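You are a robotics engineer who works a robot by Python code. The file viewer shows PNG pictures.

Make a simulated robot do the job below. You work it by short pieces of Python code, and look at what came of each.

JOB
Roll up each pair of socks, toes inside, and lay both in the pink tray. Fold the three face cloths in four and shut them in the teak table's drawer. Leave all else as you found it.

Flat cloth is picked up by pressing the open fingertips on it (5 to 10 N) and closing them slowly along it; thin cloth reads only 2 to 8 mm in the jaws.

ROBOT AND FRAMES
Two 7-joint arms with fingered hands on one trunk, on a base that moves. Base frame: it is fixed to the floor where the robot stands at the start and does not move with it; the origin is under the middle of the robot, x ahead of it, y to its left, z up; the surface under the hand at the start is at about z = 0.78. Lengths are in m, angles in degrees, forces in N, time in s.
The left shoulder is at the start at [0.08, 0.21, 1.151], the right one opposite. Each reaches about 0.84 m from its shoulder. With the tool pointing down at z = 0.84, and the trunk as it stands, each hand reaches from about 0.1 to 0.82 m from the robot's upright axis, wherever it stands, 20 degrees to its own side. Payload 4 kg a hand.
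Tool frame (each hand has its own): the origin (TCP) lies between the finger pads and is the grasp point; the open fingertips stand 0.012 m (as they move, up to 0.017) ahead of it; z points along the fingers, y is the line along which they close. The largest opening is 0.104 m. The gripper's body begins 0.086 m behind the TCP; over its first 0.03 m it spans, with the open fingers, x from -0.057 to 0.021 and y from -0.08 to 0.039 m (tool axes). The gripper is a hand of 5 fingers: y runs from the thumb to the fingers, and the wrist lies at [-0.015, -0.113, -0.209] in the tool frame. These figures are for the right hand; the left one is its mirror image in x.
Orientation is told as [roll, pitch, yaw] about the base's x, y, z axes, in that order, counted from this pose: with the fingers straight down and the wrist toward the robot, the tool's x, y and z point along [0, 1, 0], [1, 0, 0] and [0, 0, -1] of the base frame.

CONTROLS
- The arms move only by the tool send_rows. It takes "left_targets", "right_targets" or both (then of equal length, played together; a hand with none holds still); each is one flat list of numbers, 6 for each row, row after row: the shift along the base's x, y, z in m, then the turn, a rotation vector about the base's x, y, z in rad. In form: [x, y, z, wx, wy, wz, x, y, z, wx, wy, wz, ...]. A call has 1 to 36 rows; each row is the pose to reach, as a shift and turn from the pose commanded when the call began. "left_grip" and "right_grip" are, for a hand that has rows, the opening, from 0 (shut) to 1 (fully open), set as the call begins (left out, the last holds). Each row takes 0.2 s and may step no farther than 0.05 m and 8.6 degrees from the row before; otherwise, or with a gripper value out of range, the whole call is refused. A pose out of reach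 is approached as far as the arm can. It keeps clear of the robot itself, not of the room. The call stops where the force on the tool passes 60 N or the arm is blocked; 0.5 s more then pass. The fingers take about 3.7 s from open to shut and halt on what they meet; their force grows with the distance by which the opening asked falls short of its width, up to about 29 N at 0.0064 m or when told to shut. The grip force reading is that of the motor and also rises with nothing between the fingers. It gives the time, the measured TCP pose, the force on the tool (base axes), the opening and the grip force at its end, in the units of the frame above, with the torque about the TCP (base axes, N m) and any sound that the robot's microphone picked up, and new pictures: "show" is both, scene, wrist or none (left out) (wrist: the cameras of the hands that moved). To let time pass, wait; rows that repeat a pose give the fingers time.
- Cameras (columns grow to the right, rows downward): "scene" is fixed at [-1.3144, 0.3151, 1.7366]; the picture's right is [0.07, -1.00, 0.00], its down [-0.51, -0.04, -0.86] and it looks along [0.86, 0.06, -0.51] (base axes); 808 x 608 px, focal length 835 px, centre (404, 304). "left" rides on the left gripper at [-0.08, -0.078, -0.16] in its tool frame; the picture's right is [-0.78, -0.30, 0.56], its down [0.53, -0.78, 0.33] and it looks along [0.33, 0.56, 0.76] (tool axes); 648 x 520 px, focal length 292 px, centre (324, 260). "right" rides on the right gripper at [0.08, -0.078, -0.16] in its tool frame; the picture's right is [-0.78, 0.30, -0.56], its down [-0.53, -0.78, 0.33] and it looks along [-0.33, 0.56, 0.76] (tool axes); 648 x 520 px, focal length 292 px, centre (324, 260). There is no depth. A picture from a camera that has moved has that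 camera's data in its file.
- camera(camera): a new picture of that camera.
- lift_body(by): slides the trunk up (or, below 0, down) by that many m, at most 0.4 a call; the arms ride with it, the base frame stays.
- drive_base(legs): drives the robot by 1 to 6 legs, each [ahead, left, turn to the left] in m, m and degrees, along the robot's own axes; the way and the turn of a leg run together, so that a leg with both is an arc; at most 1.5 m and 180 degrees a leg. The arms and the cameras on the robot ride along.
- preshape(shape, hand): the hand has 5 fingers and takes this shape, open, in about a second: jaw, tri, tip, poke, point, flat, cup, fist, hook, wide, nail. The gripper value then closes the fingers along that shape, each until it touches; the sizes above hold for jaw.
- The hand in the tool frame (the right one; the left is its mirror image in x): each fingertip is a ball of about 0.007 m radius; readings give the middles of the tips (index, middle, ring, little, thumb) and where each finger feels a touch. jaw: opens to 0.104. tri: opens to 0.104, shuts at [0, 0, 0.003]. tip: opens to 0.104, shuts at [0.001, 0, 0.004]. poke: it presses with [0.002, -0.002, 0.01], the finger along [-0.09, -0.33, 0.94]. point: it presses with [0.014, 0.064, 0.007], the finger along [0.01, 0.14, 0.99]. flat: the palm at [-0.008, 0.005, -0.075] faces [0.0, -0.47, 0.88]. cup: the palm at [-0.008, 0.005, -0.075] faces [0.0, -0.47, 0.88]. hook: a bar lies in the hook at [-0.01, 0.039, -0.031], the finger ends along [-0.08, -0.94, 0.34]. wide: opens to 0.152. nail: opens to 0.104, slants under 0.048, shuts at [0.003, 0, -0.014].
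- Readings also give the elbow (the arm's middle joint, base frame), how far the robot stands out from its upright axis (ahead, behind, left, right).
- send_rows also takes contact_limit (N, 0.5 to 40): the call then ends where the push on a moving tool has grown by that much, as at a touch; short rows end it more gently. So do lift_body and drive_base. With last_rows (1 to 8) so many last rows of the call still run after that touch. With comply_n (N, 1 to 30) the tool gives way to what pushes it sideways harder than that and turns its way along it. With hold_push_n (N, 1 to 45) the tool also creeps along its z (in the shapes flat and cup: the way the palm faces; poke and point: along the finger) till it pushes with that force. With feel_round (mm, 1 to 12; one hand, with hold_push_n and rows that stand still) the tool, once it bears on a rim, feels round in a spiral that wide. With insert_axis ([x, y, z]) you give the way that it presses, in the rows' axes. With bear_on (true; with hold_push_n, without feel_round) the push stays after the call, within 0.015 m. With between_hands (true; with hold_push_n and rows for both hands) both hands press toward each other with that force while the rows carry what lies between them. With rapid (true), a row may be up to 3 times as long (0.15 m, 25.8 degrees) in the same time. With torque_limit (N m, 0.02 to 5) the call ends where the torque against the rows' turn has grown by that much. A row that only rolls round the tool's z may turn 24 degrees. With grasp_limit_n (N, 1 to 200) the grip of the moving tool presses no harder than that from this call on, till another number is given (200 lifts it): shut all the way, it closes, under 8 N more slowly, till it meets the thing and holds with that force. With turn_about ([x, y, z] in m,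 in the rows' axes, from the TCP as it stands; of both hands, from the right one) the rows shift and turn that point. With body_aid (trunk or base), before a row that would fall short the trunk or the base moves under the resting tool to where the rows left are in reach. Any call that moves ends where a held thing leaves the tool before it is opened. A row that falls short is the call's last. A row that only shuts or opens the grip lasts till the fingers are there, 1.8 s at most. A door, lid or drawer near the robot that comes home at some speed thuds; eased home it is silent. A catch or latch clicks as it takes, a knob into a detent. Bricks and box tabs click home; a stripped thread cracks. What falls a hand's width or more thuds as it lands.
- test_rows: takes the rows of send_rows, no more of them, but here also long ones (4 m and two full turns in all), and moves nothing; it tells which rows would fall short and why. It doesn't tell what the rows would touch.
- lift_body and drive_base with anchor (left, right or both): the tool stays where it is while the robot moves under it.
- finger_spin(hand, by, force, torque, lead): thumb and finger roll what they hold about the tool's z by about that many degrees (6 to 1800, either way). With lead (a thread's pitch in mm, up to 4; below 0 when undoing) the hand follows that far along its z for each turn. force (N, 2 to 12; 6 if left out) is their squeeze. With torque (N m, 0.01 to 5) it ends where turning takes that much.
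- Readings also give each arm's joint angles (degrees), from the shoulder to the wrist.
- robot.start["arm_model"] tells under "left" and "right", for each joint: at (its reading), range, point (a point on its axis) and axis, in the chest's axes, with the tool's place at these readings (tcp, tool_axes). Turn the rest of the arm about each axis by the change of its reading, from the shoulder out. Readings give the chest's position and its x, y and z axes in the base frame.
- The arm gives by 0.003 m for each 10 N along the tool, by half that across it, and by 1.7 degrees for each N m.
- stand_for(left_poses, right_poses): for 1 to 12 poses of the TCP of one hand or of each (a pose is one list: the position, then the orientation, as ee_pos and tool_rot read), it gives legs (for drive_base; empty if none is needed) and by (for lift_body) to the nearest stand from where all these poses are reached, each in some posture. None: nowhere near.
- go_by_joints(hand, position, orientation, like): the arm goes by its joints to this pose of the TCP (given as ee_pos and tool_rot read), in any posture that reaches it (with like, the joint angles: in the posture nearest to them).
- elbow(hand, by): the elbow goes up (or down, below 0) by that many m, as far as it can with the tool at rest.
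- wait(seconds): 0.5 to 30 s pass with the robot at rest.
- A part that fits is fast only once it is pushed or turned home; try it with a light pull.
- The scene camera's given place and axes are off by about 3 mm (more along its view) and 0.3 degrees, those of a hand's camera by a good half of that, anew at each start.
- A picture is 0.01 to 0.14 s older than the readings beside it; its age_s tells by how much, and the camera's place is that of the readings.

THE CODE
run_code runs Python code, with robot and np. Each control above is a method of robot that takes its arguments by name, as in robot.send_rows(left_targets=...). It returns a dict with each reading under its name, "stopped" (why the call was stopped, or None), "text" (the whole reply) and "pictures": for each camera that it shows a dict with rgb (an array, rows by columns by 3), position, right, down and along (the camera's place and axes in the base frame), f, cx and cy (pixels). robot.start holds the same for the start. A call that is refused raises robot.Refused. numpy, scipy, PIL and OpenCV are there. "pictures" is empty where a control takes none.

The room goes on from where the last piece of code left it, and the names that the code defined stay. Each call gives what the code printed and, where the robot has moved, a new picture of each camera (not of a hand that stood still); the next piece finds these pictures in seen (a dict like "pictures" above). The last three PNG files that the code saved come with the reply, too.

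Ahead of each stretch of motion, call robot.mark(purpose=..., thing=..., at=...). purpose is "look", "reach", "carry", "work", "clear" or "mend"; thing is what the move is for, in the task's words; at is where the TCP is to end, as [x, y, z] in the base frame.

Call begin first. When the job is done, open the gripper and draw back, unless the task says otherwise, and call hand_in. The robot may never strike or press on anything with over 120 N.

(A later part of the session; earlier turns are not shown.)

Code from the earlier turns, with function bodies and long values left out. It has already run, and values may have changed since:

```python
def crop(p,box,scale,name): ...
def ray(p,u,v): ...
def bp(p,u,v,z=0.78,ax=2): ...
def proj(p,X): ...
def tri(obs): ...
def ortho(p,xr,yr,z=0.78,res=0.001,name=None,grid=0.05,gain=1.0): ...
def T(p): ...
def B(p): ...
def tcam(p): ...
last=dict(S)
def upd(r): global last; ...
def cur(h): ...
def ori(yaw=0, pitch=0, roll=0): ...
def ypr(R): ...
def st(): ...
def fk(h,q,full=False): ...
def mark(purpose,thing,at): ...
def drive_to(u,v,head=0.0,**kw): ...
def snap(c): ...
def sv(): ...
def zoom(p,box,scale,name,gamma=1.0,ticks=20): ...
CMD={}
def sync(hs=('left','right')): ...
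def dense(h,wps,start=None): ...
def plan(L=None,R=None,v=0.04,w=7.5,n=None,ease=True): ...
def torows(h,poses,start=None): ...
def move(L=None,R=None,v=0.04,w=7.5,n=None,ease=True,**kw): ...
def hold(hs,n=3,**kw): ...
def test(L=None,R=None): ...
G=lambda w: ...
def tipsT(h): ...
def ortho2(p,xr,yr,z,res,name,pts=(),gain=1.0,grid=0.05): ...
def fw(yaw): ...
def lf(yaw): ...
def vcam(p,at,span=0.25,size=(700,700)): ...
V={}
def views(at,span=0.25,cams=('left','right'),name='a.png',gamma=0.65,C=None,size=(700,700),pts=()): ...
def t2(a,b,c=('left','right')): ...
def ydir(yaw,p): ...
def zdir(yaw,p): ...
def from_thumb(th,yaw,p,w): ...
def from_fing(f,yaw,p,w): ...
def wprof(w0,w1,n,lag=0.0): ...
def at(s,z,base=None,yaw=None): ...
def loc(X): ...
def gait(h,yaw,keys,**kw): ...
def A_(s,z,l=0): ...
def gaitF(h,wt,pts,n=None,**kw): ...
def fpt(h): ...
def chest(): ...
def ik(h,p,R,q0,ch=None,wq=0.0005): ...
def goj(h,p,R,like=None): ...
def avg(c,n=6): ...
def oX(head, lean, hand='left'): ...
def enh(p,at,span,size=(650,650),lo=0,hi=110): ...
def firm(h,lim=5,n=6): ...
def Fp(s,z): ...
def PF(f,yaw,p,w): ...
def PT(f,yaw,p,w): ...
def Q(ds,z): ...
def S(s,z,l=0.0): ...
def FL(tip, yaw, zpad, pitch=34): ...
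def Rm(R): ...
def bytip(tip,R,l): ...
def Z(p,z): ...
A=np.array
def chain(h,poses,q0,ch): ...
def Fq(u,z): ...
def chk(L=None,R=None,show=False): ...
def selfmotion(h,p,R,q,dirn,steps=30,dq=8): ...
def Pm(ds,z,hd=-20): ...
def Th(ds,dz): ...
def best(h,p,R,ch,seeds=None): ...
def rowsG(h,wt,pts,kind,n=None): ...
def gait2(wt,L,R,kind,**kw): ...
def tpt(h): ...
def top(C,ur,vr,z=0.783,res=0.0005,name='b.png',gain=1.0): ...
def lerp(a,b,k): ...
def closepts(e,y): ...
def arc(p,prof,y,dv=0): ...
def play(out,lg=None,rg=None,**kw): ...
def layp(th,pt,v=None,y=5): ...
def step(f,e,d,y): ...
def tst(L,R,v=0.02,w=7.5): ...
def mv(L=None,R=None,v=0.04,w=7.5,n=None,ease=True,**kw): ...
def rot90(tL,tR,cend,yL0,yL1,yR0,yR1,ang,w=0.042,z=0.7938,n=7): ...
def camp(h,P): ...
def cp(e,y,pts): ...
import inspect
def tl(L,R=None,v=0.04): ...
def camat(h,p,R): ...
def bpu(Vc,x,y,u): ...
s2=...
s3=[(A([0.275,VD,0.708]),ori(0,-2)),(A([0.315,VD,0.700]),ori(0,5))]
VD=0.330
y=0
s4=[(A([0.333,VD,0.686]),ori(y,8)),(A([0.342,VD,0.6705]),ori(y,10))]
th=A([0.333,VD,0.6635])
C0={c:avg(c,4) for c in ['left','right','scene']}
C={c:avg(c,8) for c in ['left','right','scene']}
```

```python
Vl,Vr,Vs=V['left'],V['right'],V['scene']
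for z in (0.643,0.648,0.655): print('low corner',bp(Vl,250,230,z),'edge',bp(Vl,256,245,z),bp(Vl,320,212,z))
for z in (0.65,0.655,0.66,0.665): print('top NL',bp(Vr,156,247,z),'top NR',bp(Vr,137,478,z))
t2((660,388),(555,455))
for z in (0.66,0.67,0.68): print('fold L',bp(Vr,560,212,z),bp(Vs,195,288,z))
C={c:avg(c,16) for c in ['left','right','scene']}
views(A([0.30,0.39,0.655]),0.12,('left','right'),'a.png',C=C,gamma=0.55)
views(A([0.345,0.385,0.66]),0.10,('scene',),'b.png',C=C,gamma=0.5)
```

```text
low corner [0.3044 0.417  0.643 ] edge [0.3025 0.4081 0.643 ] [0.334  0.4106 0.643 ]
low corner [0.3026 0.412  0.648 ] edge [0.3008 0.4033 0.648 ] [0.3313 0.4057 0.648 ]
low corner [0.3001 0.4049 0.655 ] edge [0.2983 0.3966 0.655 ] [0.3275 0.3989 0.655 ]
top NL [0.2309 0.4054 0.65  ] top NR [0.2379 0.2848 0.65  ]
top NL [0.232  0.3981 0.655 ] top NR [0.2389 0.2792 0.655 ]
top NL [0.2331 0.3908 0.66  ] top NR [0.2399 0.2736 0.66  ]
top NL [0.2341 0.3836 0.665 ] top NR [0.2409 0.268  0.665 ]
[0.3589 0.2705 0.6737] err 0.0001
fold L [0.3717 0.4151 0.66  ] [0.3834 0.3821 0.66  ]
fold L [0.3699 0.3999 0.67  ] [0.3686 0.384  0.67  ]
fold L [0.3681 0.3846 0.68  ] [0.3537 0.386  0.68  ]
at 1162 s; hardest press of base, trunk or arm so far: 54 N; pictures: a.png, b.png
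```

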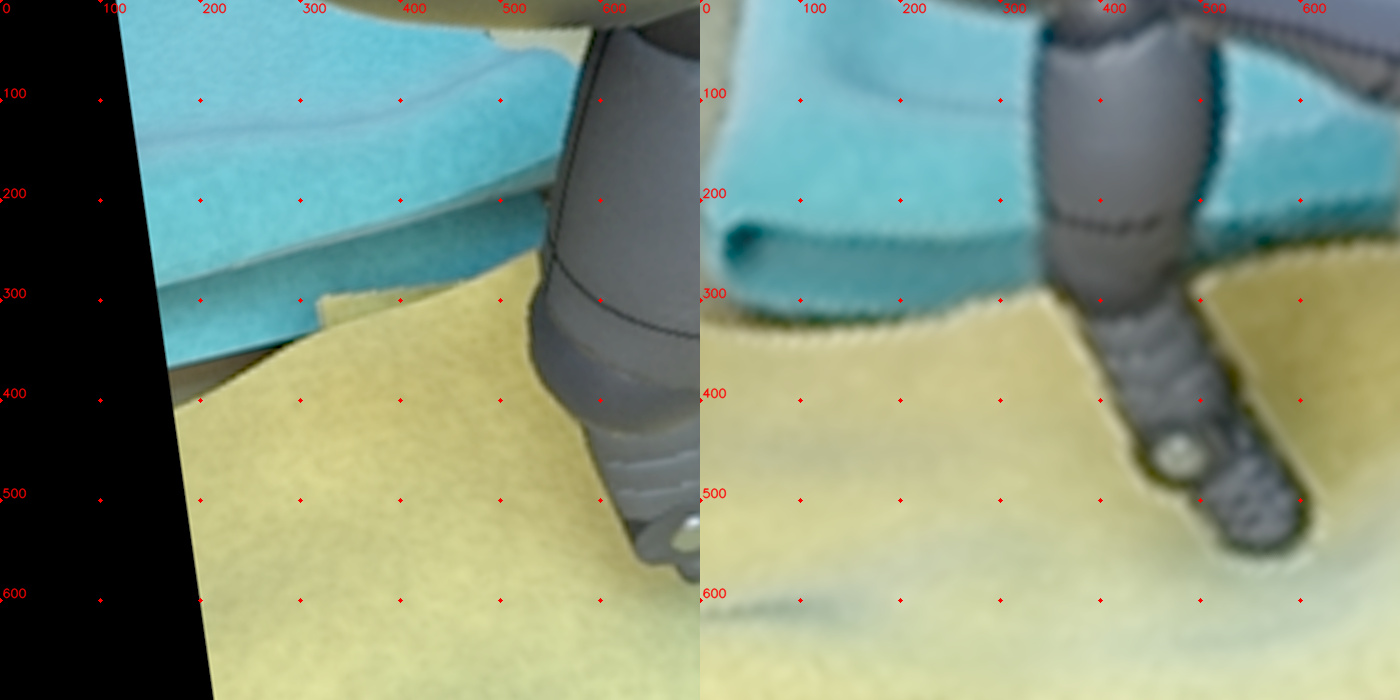

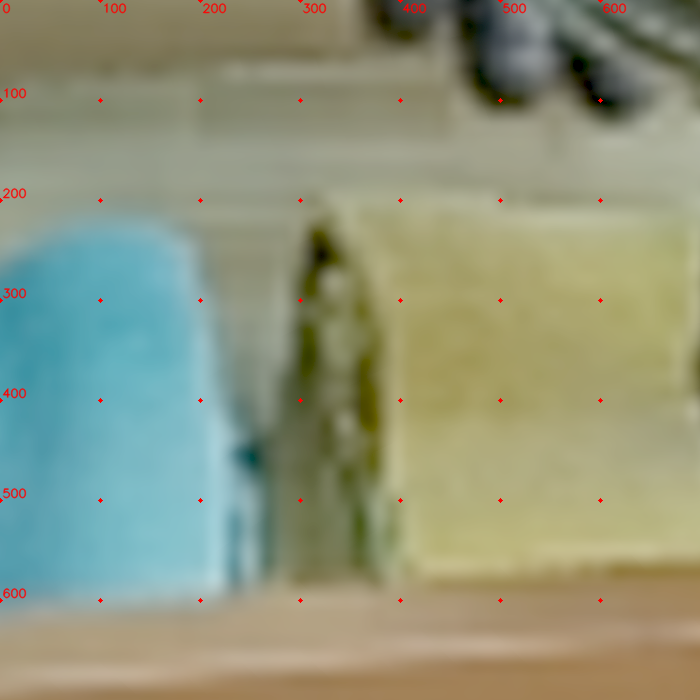

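```python
import linecache,re
ks=sorted([k for k in linecache.cache if re.match(r'code\d+$',k)],key=lambda s:int(s[4:]))
print(len(ks),ks[-3:])
hit=[k for k in ks if 'gaitF' in ''.join(linecache.cache[k][2])]
print(hit)
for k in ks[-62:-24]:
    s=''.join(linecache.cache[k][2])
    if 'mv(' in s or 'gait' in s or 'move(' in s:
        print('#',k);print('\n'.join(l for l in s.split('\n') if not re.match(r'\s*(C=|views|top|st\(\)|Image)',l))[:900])
```

```text
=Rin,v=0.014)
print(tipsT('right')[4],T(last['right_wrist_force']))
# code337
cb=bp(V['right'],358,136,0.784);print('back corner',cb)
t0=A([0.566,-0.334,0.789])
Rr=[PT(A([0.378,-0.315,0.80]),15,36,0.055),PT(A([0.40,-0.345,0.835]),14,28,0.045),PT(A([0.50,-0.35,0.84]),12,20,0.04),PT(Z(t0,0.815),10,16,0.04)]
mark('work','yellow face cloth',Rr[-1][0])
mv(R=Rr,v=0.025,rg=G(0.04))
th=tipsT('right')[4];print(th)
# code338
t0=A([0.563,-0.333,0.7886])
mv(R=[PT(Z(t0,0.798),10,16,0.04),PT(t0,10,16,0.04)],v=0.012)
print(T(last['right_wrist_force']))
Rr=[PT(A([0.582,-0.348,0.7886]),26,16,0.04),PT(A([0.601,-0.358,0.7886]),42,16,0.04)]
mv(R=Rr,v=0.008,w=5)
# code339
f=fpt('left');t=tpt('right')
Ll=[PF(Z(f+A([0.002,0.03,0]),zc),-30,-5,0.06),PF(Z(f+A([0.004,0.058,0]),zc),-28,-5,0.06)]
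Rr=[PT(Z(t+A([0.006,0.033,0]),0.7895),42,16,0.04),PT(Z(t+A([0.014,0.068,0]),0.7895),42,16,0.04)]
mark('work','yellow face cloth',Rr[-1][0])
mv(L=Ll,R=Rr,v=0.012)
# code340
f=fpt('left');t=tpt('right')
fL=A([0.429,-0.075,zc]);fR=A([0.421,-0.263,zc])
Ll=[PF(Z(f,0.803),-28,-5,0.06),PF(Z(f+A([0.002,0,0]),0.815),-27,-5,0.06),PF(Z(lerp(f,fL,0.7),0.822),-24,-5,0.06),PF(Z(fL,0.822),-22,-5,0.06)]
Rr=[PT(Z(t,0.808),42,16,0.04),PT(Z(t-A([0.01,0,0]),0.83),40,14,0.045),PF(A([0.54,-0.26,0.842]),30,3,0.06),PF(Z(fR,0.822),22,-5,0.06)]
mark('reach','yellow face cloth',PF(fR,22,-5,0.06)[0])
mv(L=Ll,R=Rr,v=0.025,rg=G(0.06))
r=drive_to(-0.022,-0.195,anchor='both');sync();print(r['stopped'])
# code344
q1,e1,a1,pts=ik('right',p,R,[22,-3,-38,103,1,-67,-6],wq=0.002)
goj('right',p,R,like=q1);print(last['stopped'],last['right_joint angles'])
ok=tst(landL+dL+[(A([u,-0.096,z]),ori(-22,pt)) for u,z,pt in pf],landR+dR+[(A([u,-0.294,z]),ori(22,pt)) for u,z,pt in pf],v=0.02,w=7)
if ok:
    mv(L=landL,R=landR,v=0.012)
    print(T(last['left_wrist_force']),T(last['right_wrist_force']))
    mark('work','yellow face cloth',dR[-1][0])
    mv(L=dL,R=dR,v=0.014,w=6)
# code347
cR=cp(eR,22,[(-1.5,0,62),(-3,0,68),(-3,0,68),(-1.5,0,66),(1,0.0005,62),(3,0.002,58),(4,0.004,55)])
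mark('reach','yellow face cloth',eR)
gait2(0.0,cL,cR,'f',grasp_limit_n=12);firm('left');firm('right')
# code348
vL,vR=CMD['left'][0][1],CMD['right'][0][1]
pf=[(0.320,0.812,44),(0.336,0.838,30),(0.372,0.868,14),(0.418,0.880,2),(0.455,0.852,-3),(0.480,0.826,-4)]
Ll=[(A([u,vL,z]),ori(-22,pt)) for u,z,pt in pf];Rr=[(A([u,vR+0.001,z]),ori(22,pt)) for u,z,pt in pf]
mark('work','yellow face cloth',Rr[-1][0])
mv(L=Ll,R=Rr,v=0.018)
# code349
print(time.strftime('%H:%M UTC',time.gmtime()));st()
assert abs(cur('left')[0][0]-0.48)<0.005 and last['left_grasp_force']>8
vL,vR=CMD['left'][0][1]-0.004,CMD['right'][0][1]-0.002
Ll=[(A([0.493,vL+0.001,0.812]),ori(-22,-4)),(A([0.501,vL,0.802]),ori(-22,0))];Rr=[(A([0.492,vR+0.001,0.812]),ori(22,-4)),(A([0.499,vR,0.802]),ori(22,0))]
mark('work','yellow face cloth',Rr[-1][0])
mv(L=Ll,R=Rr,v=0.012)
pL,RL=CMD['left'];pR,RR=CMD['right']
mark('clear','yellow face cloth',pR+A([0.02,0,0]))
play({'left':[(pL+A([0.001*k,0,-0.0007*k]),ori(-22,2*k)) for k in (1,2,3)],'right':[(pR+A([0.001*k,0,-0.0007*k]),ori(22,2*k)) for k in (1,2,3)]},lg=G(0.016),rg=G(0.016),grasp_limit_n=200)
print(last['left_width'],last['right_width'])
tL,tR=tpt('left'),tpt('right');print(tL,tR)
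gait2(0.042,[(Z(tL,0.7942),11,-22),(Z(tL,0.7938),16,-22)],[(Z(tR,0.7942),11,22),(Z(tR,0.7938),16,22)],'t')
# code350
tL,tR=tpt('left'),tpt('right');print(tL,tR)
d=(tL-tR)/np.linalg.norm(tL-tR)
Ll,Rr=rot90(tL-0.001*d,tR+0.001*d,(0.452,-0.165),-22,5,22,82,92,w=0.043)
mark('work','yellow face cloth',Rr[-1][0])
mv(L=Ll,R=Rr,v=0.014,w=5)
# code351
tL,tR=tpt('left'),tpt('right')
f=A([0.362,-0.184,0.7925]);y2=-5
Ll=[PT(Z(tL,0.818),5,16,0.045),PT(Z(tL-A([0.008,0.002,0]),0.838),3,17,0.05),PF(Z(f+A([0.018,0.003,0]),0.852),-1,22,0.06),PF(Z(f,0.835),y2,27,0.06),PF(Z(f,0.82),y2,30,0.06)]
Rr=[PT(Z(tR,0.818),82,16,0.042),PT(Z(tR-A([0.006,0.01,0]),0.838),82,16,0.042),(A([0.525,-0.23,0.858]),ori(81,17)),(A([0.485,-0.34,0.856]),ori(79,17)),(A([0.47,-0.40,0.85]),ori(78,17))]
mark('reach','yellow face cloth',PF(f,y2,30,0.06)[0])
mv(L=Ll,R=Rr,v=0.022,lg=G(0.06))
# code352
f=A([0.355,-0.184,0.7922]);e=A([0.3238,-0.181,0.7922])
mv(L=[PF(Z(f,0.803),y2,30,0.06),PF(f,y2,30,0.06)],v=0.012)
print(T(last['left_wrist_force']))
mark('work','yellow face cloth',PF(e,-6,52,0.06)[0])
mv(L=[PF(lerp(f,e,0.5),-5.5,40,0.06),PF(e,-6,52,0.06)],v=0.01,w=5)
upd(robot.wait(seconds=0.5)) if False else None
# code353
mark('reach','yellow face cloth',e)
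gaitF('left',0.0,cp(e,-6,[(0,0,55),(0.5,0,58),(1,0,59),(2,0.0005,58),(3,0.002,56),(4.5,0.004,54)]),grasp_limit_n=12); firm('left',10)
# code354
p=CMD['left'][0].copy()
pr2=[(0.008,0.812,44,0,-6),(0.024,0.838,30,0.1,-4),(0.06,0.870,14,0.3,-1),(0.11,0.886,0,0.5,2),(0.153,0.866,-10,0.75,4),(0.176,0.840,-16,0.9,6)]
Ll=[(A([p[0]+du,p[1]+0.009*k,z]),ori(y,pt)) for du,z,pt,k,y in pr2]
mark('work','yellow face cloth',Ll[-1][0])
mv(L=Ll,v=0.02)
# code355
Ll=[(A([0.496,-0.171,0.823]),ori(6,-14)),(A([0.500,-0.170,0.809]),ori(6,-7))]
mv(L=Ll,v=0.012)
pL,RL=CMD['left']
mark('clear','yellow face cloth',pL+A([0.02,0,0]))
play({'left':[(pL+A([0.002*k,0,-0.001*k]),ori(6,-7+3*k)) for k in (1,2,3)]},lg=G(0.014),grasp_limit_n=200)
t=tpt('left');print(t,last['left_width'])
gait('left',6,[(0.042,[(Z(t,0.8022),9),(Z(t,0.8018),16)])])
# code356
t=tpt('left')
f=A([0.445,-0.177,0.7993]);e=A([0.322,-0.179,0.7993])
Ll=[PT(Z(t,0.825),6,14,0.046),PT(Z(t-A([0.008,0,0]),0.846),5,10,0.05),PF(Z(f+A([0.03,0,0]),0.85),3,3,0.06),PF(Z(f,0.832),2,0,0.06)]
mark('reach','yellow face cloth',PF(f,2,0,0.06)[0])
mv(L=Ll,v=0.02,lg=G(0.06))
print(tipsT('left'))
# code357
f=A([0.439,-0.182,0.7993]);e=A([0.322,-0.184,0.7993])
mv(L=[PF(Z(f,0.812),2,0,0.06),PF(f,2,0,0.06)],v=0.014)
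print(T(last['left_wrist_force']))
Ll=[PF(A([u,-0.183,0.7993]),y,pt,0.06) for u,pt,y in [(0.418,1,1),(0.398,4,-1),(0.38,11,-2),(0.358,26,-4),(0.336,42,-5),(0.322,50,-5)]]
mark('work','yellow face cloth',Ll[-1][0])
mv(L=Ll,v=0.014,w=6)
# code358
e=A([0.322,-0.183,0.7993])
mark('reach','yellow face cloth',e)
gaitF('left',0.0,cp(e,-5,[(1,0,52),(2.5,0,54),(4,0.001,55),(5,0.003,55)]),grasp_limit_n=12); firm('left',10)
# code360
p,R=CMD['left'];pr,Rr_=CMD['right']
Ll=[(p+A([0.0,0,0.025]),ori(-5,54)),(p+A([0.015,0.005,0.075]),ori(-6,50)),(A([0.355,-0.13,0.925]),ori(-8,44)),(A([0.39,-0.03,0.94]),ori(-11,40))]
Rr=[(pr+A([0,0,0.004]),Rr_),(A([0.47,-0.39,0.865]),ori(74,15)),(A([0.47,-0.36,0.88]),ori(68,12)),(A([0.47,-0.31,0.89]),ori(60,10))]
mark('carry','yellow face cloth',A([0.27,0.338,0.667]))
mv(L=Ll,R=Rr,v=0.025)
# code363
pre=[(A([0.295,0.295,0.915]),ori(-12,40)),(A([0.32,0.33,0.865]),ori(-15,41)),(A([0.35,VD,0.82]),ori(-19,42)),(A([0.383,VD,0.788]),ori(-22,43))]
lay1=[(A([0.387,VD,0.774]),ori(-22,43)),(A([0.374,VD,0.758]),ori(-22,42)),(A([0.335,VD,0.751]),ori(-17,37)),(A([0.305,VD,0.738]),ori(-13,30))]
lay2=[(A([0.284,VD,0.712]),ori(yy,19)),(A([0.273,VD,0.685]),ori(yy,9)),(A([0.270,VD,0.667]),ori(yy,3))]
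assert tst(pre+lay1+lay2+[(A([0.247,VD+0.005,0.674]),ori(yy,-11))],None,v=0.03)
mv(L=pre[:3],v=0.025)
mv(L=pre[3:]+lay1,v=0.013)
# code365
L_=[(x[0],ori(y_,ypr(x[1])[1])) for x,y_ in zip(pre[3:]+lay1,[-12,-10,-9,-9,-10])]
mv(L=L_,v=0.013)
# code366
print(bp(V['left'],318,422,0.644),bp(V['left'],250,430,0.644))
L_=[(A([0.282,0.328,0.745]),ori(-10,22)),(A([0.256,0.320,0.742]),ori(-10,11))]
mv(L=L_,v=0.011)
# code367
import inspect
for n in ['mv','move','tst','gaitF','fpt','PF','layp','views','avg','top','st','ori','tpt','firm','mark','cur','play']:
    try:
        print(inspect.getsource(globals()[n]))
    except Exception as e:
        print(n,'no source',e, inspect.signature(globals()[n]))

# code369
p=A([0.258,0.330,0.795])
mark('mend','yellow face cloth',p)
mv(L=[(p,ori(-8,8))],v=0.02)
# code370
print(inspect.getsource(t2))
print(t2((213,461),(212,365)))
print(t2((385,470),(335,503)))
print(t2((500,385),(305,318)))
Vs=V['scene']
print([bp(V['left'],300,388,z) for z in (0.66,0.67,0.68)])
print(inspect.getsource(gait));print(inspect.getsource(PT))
at 1162 s; hardest press of base, trunk or arm so far: 54 N; pictures: none, as the robot has not moved
```

```python
w=0.018;y=0
f=A([0.277,0.342,0.654])
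hov=[(A([0.352,0.330,0.693]),ori(0,14)),(A([0.32,0.335,0.712]),ori(0,9)),PF(Z(f+A([0.003,0,0]),0.705),y,3,w),PF(Z(f,0.69),y,2,w)]
tl(hov+[PF(f,y,2,w),(A([0.275,0.342,0.72]),ori(-3,5)),(A([0.335,0.342,0.745]),ori(-10,10)),(A([0.32,0.342,0.70]),ori(-12,8)),(A([0.305,0.342,0.668]),ori(-12,3)),(A([0.285,0.345,0.672]),ori(-12,-11))],None,0.02)
mark('mend','yellow face cloth',PF(f,y,2,w)[0])
mv(L=hov,v=0.015,lg=G(w))
st();print(tipsT('left'))
C={c:avg(c,12) for c in ['left','right','scene']}
views(A([0.29,0.335,0.655]),0.2,('left','right'),'a.png',C=C,gamma=0.6)
top({c:C[c] for c in ['left','right']},(0.2,0.42),(0.22,0.46),z=0.655,res=0.0004,name='c.png')
```

```text
26 every row is in reach
left fingertips at the last pose, as now bent (base frame): [[0.231, 0.392, 0.663], [0.231, 0.409, 0.663], [0.233, 0.426, 0.667], [0.237, 0.44, 0.678], [0.176, 0.398, 0.674]]
t 1165.0 stopped None base [-0.1383  0.075 ] 12.1 chest z 1.2817
left [0.2598 0.3417 0.6933] [0.1 2.2 0.1] F [-0.7 -1.3 -0.1] w 0.0174 gf 0.1 jaw q [-16.0, -13.9, 25.3, 80.1, 19.8, -29.4, -20.0] elb [-0.144  0.306  0.995]
right [0.3854 0.0294 0.8952] [91.8 25.1 -0.3] F [-0.8  0.2  0.7] w 0.0407 gf 0.1 jaw q [12.5, 37.4, -18.9, 51.4, 73.6, -88.5, -92.6] elb [ 0.103 -0.175  1.032]
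[[0.2759 0.3354 0.6891]
 [0.2756 0.3524 0.6901]
 [0.2773 0.3695 0.693 ]
 [0.2768 0.384  0.7062]
 [0.2432 0.3419 0.6897]]
at 1165 s; hardest press of base, trunk or arm so far: 54 N; pictures: scene, left, a.png, c.png
```

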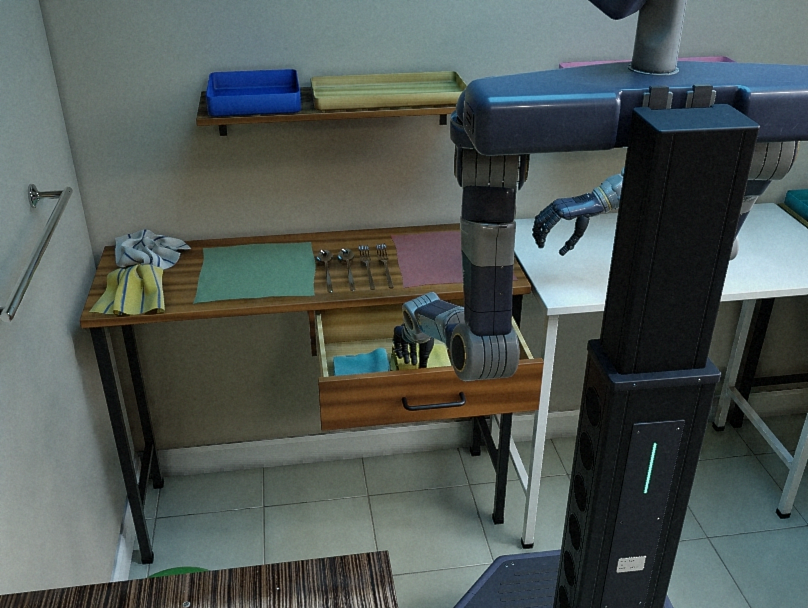

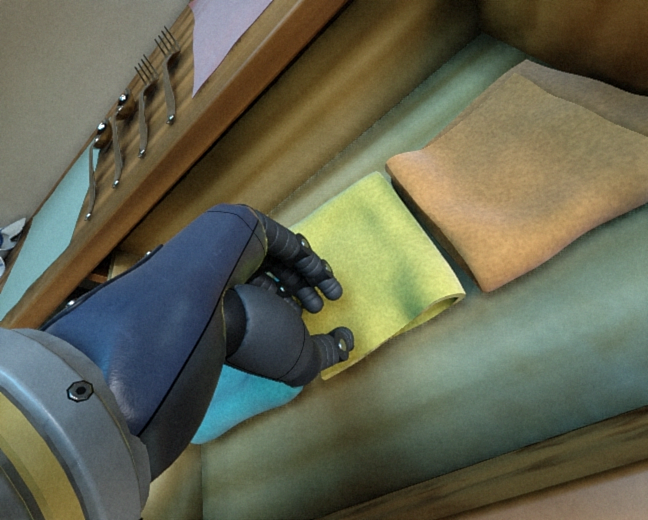

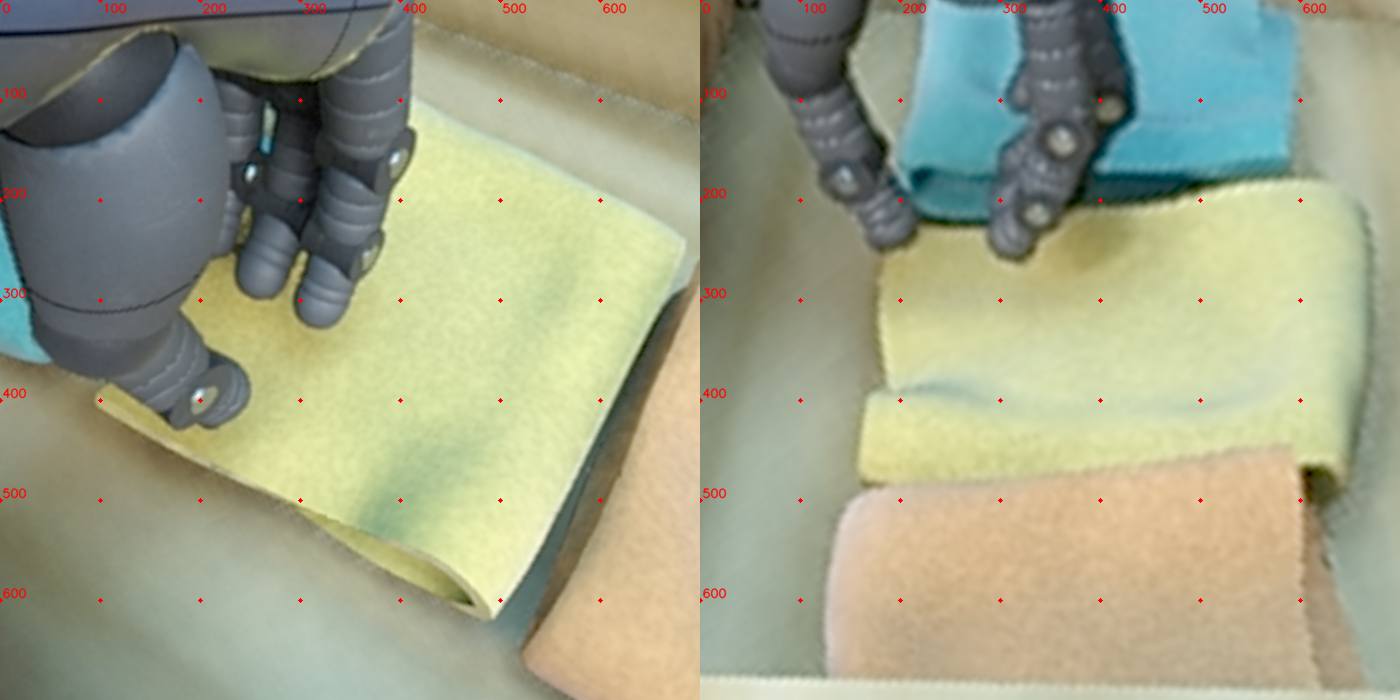

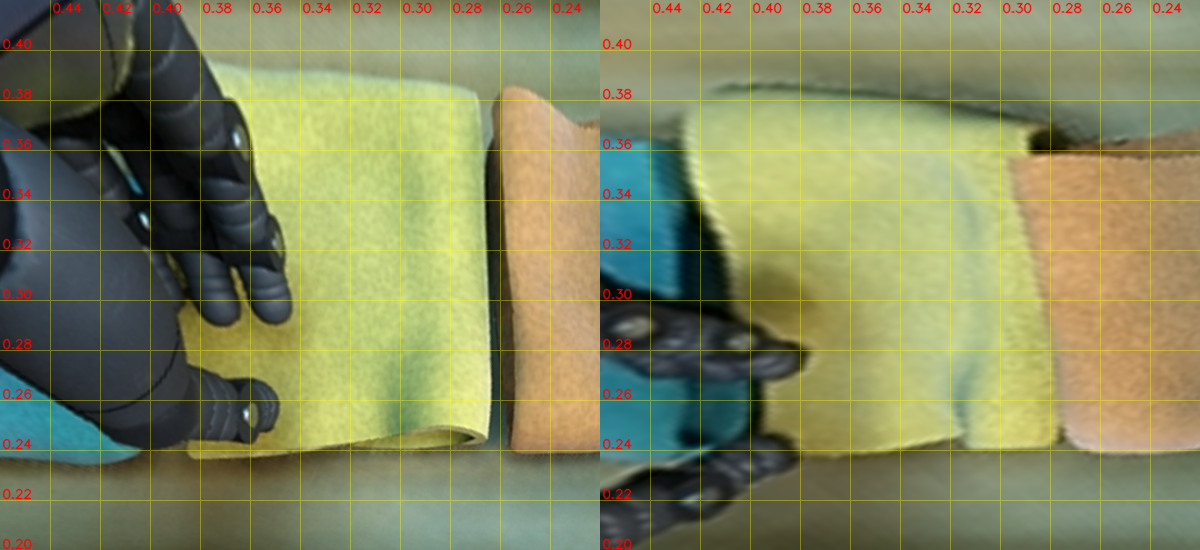

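```python
f=A([0.279,0.342,0.6535])
mv(L=[PF(Z(f,0.664),y,2,w),PF(f,y,2,w)],v=0.012)
st();print(tipsT('left'))
F0=T(last['left_wrist_force']);print(F0)
```

```text
t 1166.5 stopped None base [-0.1383  0.075 ] 12.1 chest z 1.2819
left [0.2639 0.3414 0.6619] [0.2 2.7 0.1] F [-1.2 -2.1 13. ] w 0.0181 gf 0.1 jaw q [-17.6, -10.8, 27.5, 71.2, 24.2, -23.6, -26.0] elb [-0.128  0.303  0.991]
right [0.3846 0.0289 0.8953] [91.8 25.2 -0.3] F [-0.5  1.1  1. ] w 0.0407 gf 0.1 jaw q [12.4, 37.5, -18.9, 51.1, 73.6, -88.5, -92.8] elb [ 0.104 -0.175  1.032]
[[0.2797 0.3355 0.658 ]
 [0.2791 0.3529 0.6595]
 [0.2798 0.3689 0.6634]
 [0.2806 0.3837 0.675 ]
 [0.2472 0.3415 0.6581]]
[-1.1776 -2.096  13.    ]
at 1166 s; hardest press of base, trunk or arm so far: 54 N; pictures: scene, left
```

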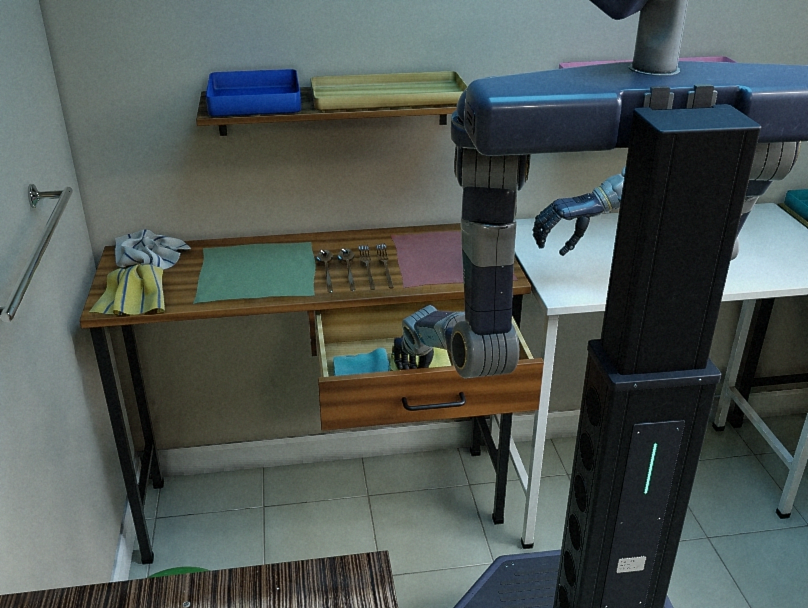

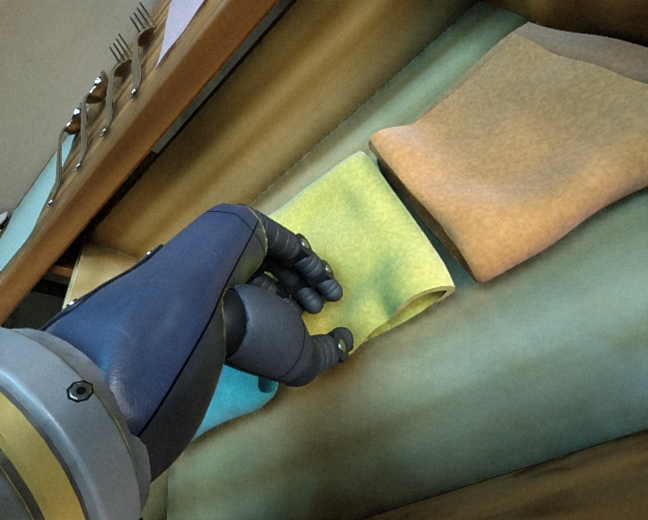

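```python
f=A([0.279,0.342,0.6555])
gaitF('left',0.0,[(f,2.5,0),(f,3.5,0),(f,4,0)],grasp_limit_n=12)
firm('left',10,5)
st();print(tipsT('left'))
C={c:avg(c,10) for c in ['left','right','scene']}
views(A([0.29,0.335,0.655]),0.2,('left','right'),'a.png',C=C,gamma=0.6)
```

```text
left grip 11.9 0.0 [[-0.0059, 0.0021, 0.004], [0.0112, 0.0042, 0.0043], [0.0272, 0.0016, 0.0015], [0.0429, 0.004, -0.0116], [0.0004, -0.0181, 0.0039]]
t 1167.7 stopped None base [-0.1383  0.075 ] 12.1 chest z 1.2817
left [0.2724 0.3413 0.6632] [-0.2  4.3  0.1] F [-2.2 -2.2  9.9] w 0.0 gf 11.9 jaw q [-18.5, -10.2, 28.6, 70.3, 26.8, -22.1, -29.0] elb [-0.125  0.302  0.99 ]
right [0.385  0.0289 0.8952] [91.8 25.2 -0.3] F [-0.5  1.1  1. ] w 0.0407 gf 0.0 jaw q [12.4, 37.5, -18.9, 51.2, 73.6, -88.5, -92.7] elb [ 0.104 -0.175  1.032]
[[0.2748 0.3354 0.6594]
 [0.277  0.3525 0.6592]
 [0.2742 0.3685 0.6619]
 [0.2757 0.3841 0.6751]
 [0.2547 0.3417 0.658 ]]
at 1168 s; hardest press of base, trunk or arm so far: 54 N; pictures: scene, left, a.png
```

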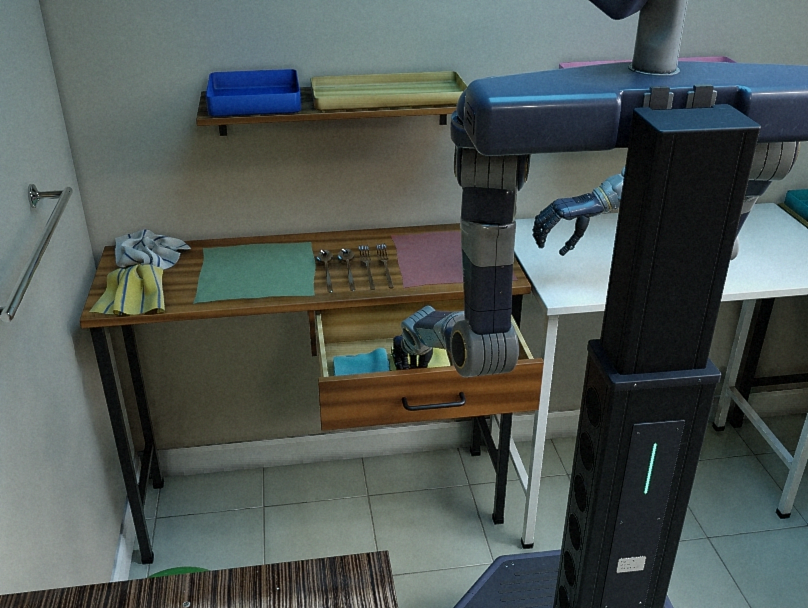

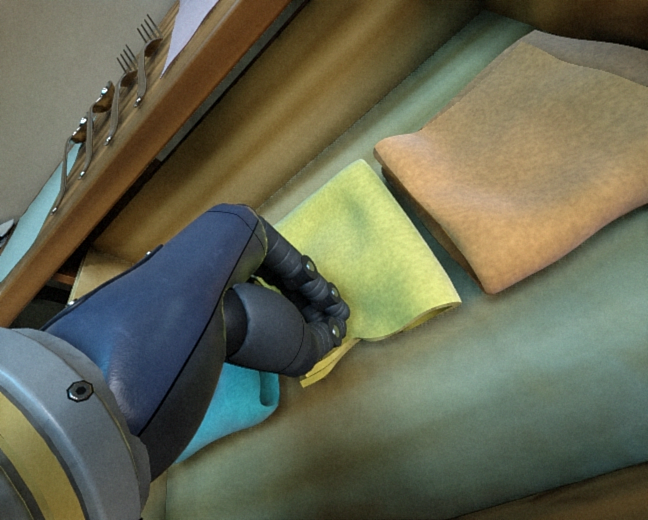

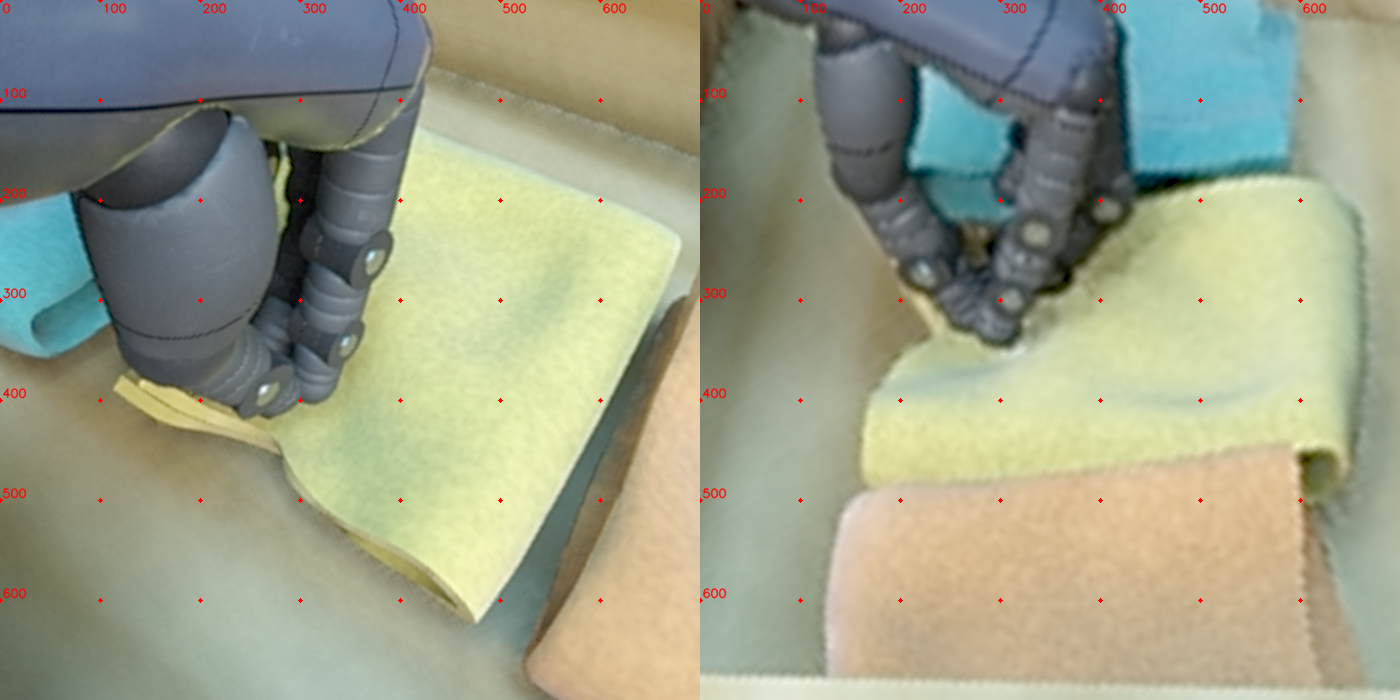

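```python
p=CMD['left'][0].copy()
mark('work','yellow face cloth',[0.305,0.342,0.668])
mv(L=[(p+A([0.001,0,0.012]),ori(0,4)),(p+A([0.004,0,0.030]),ori(-1,4))],v=0.01)
st();print(tipsT('left'),last['left_fingertips'])
C={c:avg(c,10) for c in ['left','right','scene']}
views(A([0.29,0.335,0.665]),0.2,('left','right'),'a.png',C=C,gamma=0.6)
```

```text
t 1169.6 stopped None base [-0.1383  0.075 ] 12.1 chest z 1.2817
left [0.2751 0.3413 0.6891] [-0.7  4.   0. ] F [ 1.1 -2.1 -1.6] w 0.0 gf 2.8 jaw q [-17.1, -11.6, 27.2, 76.9, 23.3, -27.3, -25.0] elb [-0.132  0.303  0.991]
right [0.3853 0.0293 0.8952] [91.8 25.1 -0.2] F [-0.9  1.1  1.1] w 0.0407 gf 0.1 jaw q [12.5, 37.4, -18.9, 51.4, 73.6, -88.5, -92.6] elb [ 0.103 -0.175  1.032]
[[0.2772 0.3365 0.6851]
 [0.2762 0.3522 0.6862]
 [0.2792 0.3696 0.689 ]
 [0.28   0.3834 0.7015]
 [0.2691 0.3419 0.6867]] [[-0.0048, 0.0019, 0.0041], [0.0109, 0.0008, 0.003], [0.0284, 0.0037, 0.0004], [0.0422, 0.0052, -0.0121], [0.0005, -0.0062, 0.002]]
at 1170 s; hardest press of base, trunk or arm so far: 54 N; pictures: scene, left, a.png
```

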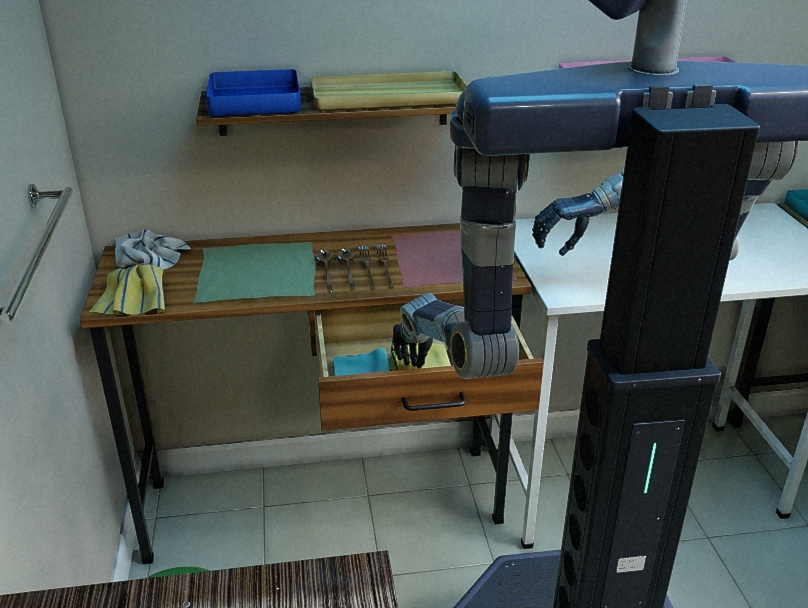

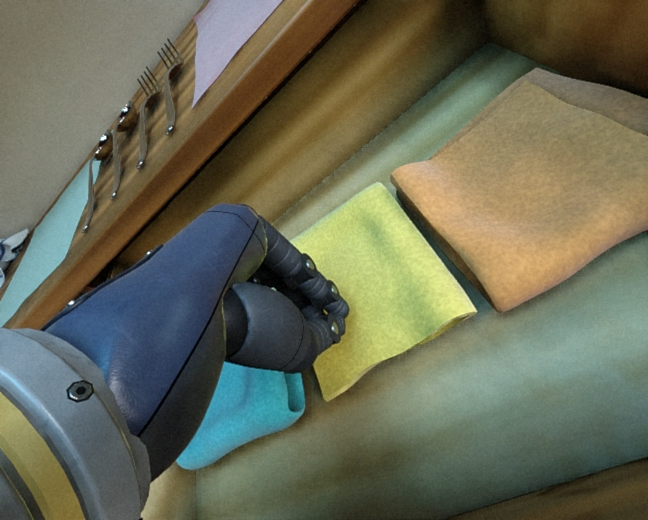

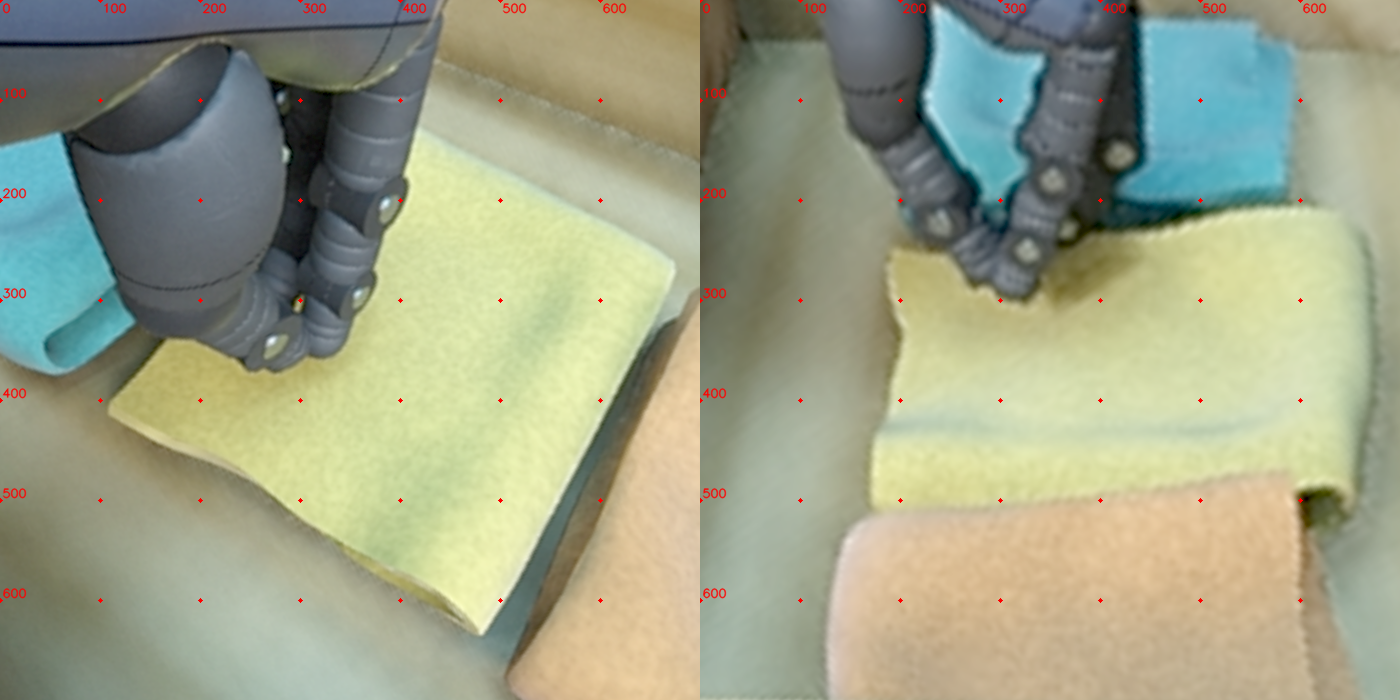

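```python
p=A([0.310,0.35,0.703])
mark('mend','yellow face cloth',[0.317,0.35,0.655])
mv(L=[(A([0.29,0.345,0.70]),ori(0,2)),(p,ori(0,0))],v=0.008,lg=1.0,grasp_limit_n=200)
upd(robot.preshape(shape='wide',hand='left'))
st();print(last['left_fingertips']);print(tipsT('left'));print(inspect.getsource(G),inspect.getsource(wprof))
C={c:avg(c,10) for c in ['left','right','scene']}
views(A([0.31,0.335,0.665]),0.24,('left','right'),'a.png',C=C,gamma=0.6)
```

```text
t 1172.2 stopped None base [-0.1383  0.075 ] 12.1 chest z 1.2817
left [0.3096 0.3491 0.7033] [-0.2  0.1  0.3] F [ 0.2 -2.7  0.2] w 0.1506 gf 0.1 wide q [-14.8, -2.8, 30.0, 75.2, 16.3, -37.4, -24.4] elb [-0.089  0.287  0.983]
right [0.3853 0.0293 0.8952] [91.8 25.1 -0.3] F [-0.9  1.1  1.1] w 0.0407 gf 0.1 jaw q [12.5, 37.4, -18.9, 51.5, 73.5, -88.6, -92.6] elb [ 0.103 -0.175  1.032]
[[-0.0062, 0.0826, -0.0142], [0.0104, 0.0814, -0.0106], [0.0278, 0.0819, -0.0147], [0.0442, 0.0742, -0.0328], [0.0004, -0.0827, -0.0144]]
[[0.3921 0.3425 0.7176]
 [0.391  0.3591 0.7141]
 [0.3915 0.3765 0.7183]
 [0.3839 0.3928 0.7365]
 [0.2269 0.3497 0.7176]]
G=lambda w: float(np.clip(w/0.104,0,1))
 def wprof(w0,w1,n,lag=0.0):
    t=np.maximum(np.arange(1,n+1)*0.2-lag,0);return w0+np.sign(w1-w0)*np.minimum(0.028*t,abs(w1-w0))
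at 1172 s; hardest press of base, trunk or arm so far: 54 N; pictures: scene, left, a.png
```

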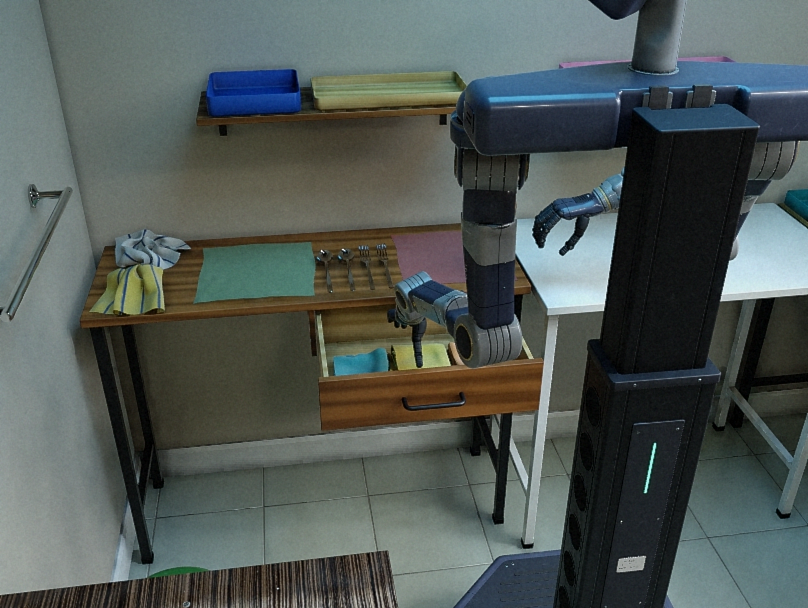

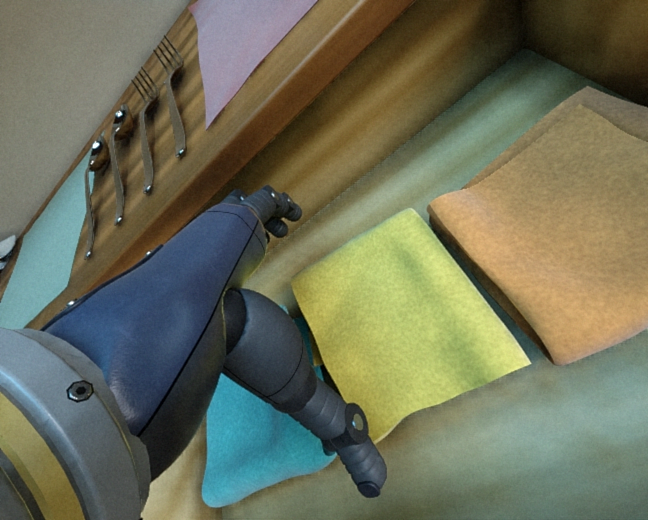

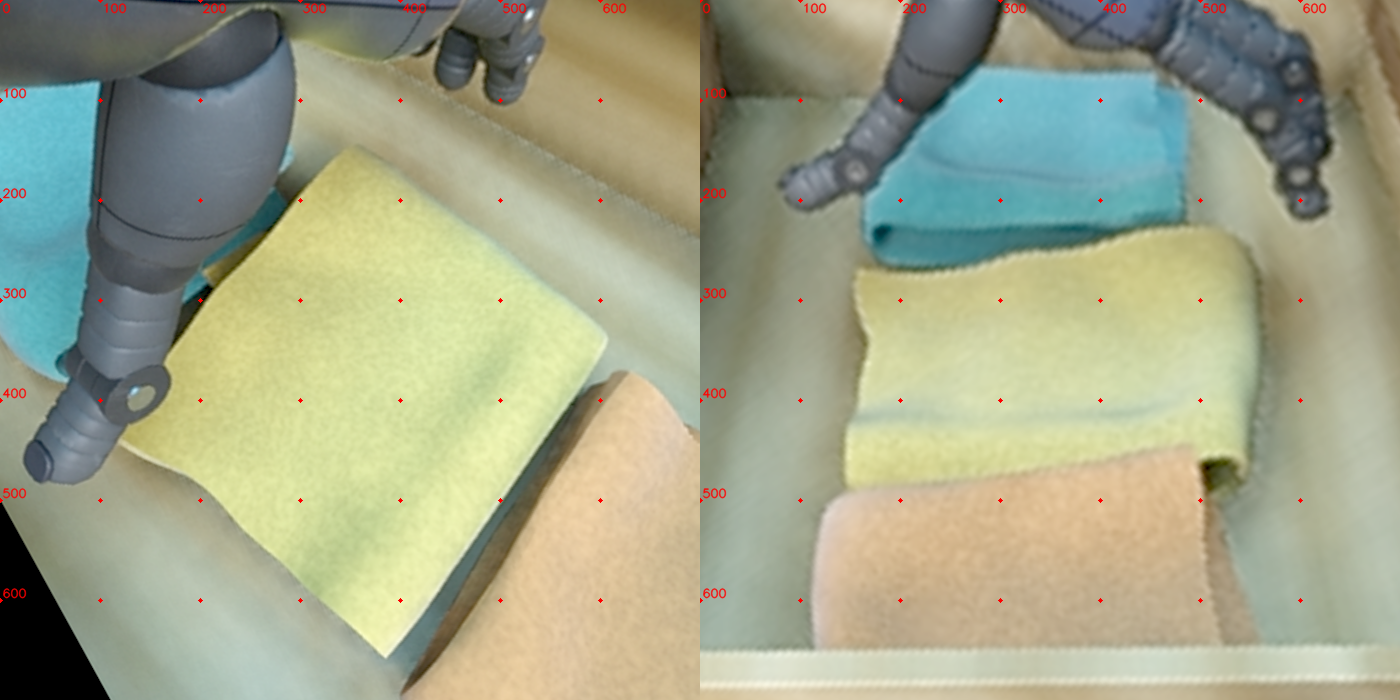

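```python
Vl,Vr=V['left'],V['right']
print('fold',[bp(Vr,558,300,z) for z in (0.655,0.66,0.665)],[bp(Vl,430,196,z) for z in (0.665,0.675)])
print('near',[bp(Vl,x_,y_,0.649) for x_,y_ in ((122,443),(190,480),(240,530),(300,580))],'low corner',bp(Vl,202,270,0.653))
mv(L=[(A([0.317,0.35,0.678]),ori(0,-1))],v=0.008,lg=0.83)
st();print(last['left_fingertips']);print(tipsT('left'))
```

```text
fold [array([0.3865, 0.3783, 0.655 ]), array([0.3854, 0.3713, 0.66  ]), array([0.3843, 0.3643, 0.665 ])] [array([0.3817, 0.3556, 0.665 ]), array([0.3741, 0.3512, 0.675 ])]
near [array([0.2375, 0.3763, 0.649 ]), array([0.2439, 0.349 , 0.649 ]), array([0.2432, 0.3245, 0.649 ]), array([0.2446, 0.2993, 0.649 ])] low corner [0.3036 0.4054 0.653 ]
t 1173.7 stopped None base [-0.1383  0.075 ] 12.1 chest z 1.2817
left [0.3165 0.3496 0.6775] [-0.2 -1.1 -0.1] F [ 0.2 -2.  -0.1] w 0.126 gf 0.0 wide q [-13.5, 1.1, 31.2, 67.5, 17.2, -35.0, -28.8] elb [-0.069  0.281  0.981]
right [0.3853 0.0293 0.8951] [91.8 25.1 -0.2] F [-0.9  1.1  1.1] w 0.0407 gf 0.1 jaw q [12.5, 37.3, -18.9, 51.5, 73.5, -88.6, -92.6] elb [ 0.103 -0.175  1.032]
[[-0.0058, 0.0679, -0.0028], [0.0108, 0.069, -0.0016], [0.0261, 0.0712, -0.007], [0.0437, 0.067, -0.0267], [0.0004, -0.0681, -0.0024]]
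[[0.3844 0.3436 0.679 ]
 [0.3855 0.3602 0.6778]
 [0.3879 0.3755 0.6831]
 [0.3841 0.3931 0.7028]
 [0.2484 0.3502 0.6812]]
at 1174 s; hardest press of base, trunk or arm so far: 54 N; pictures: scene, left
```

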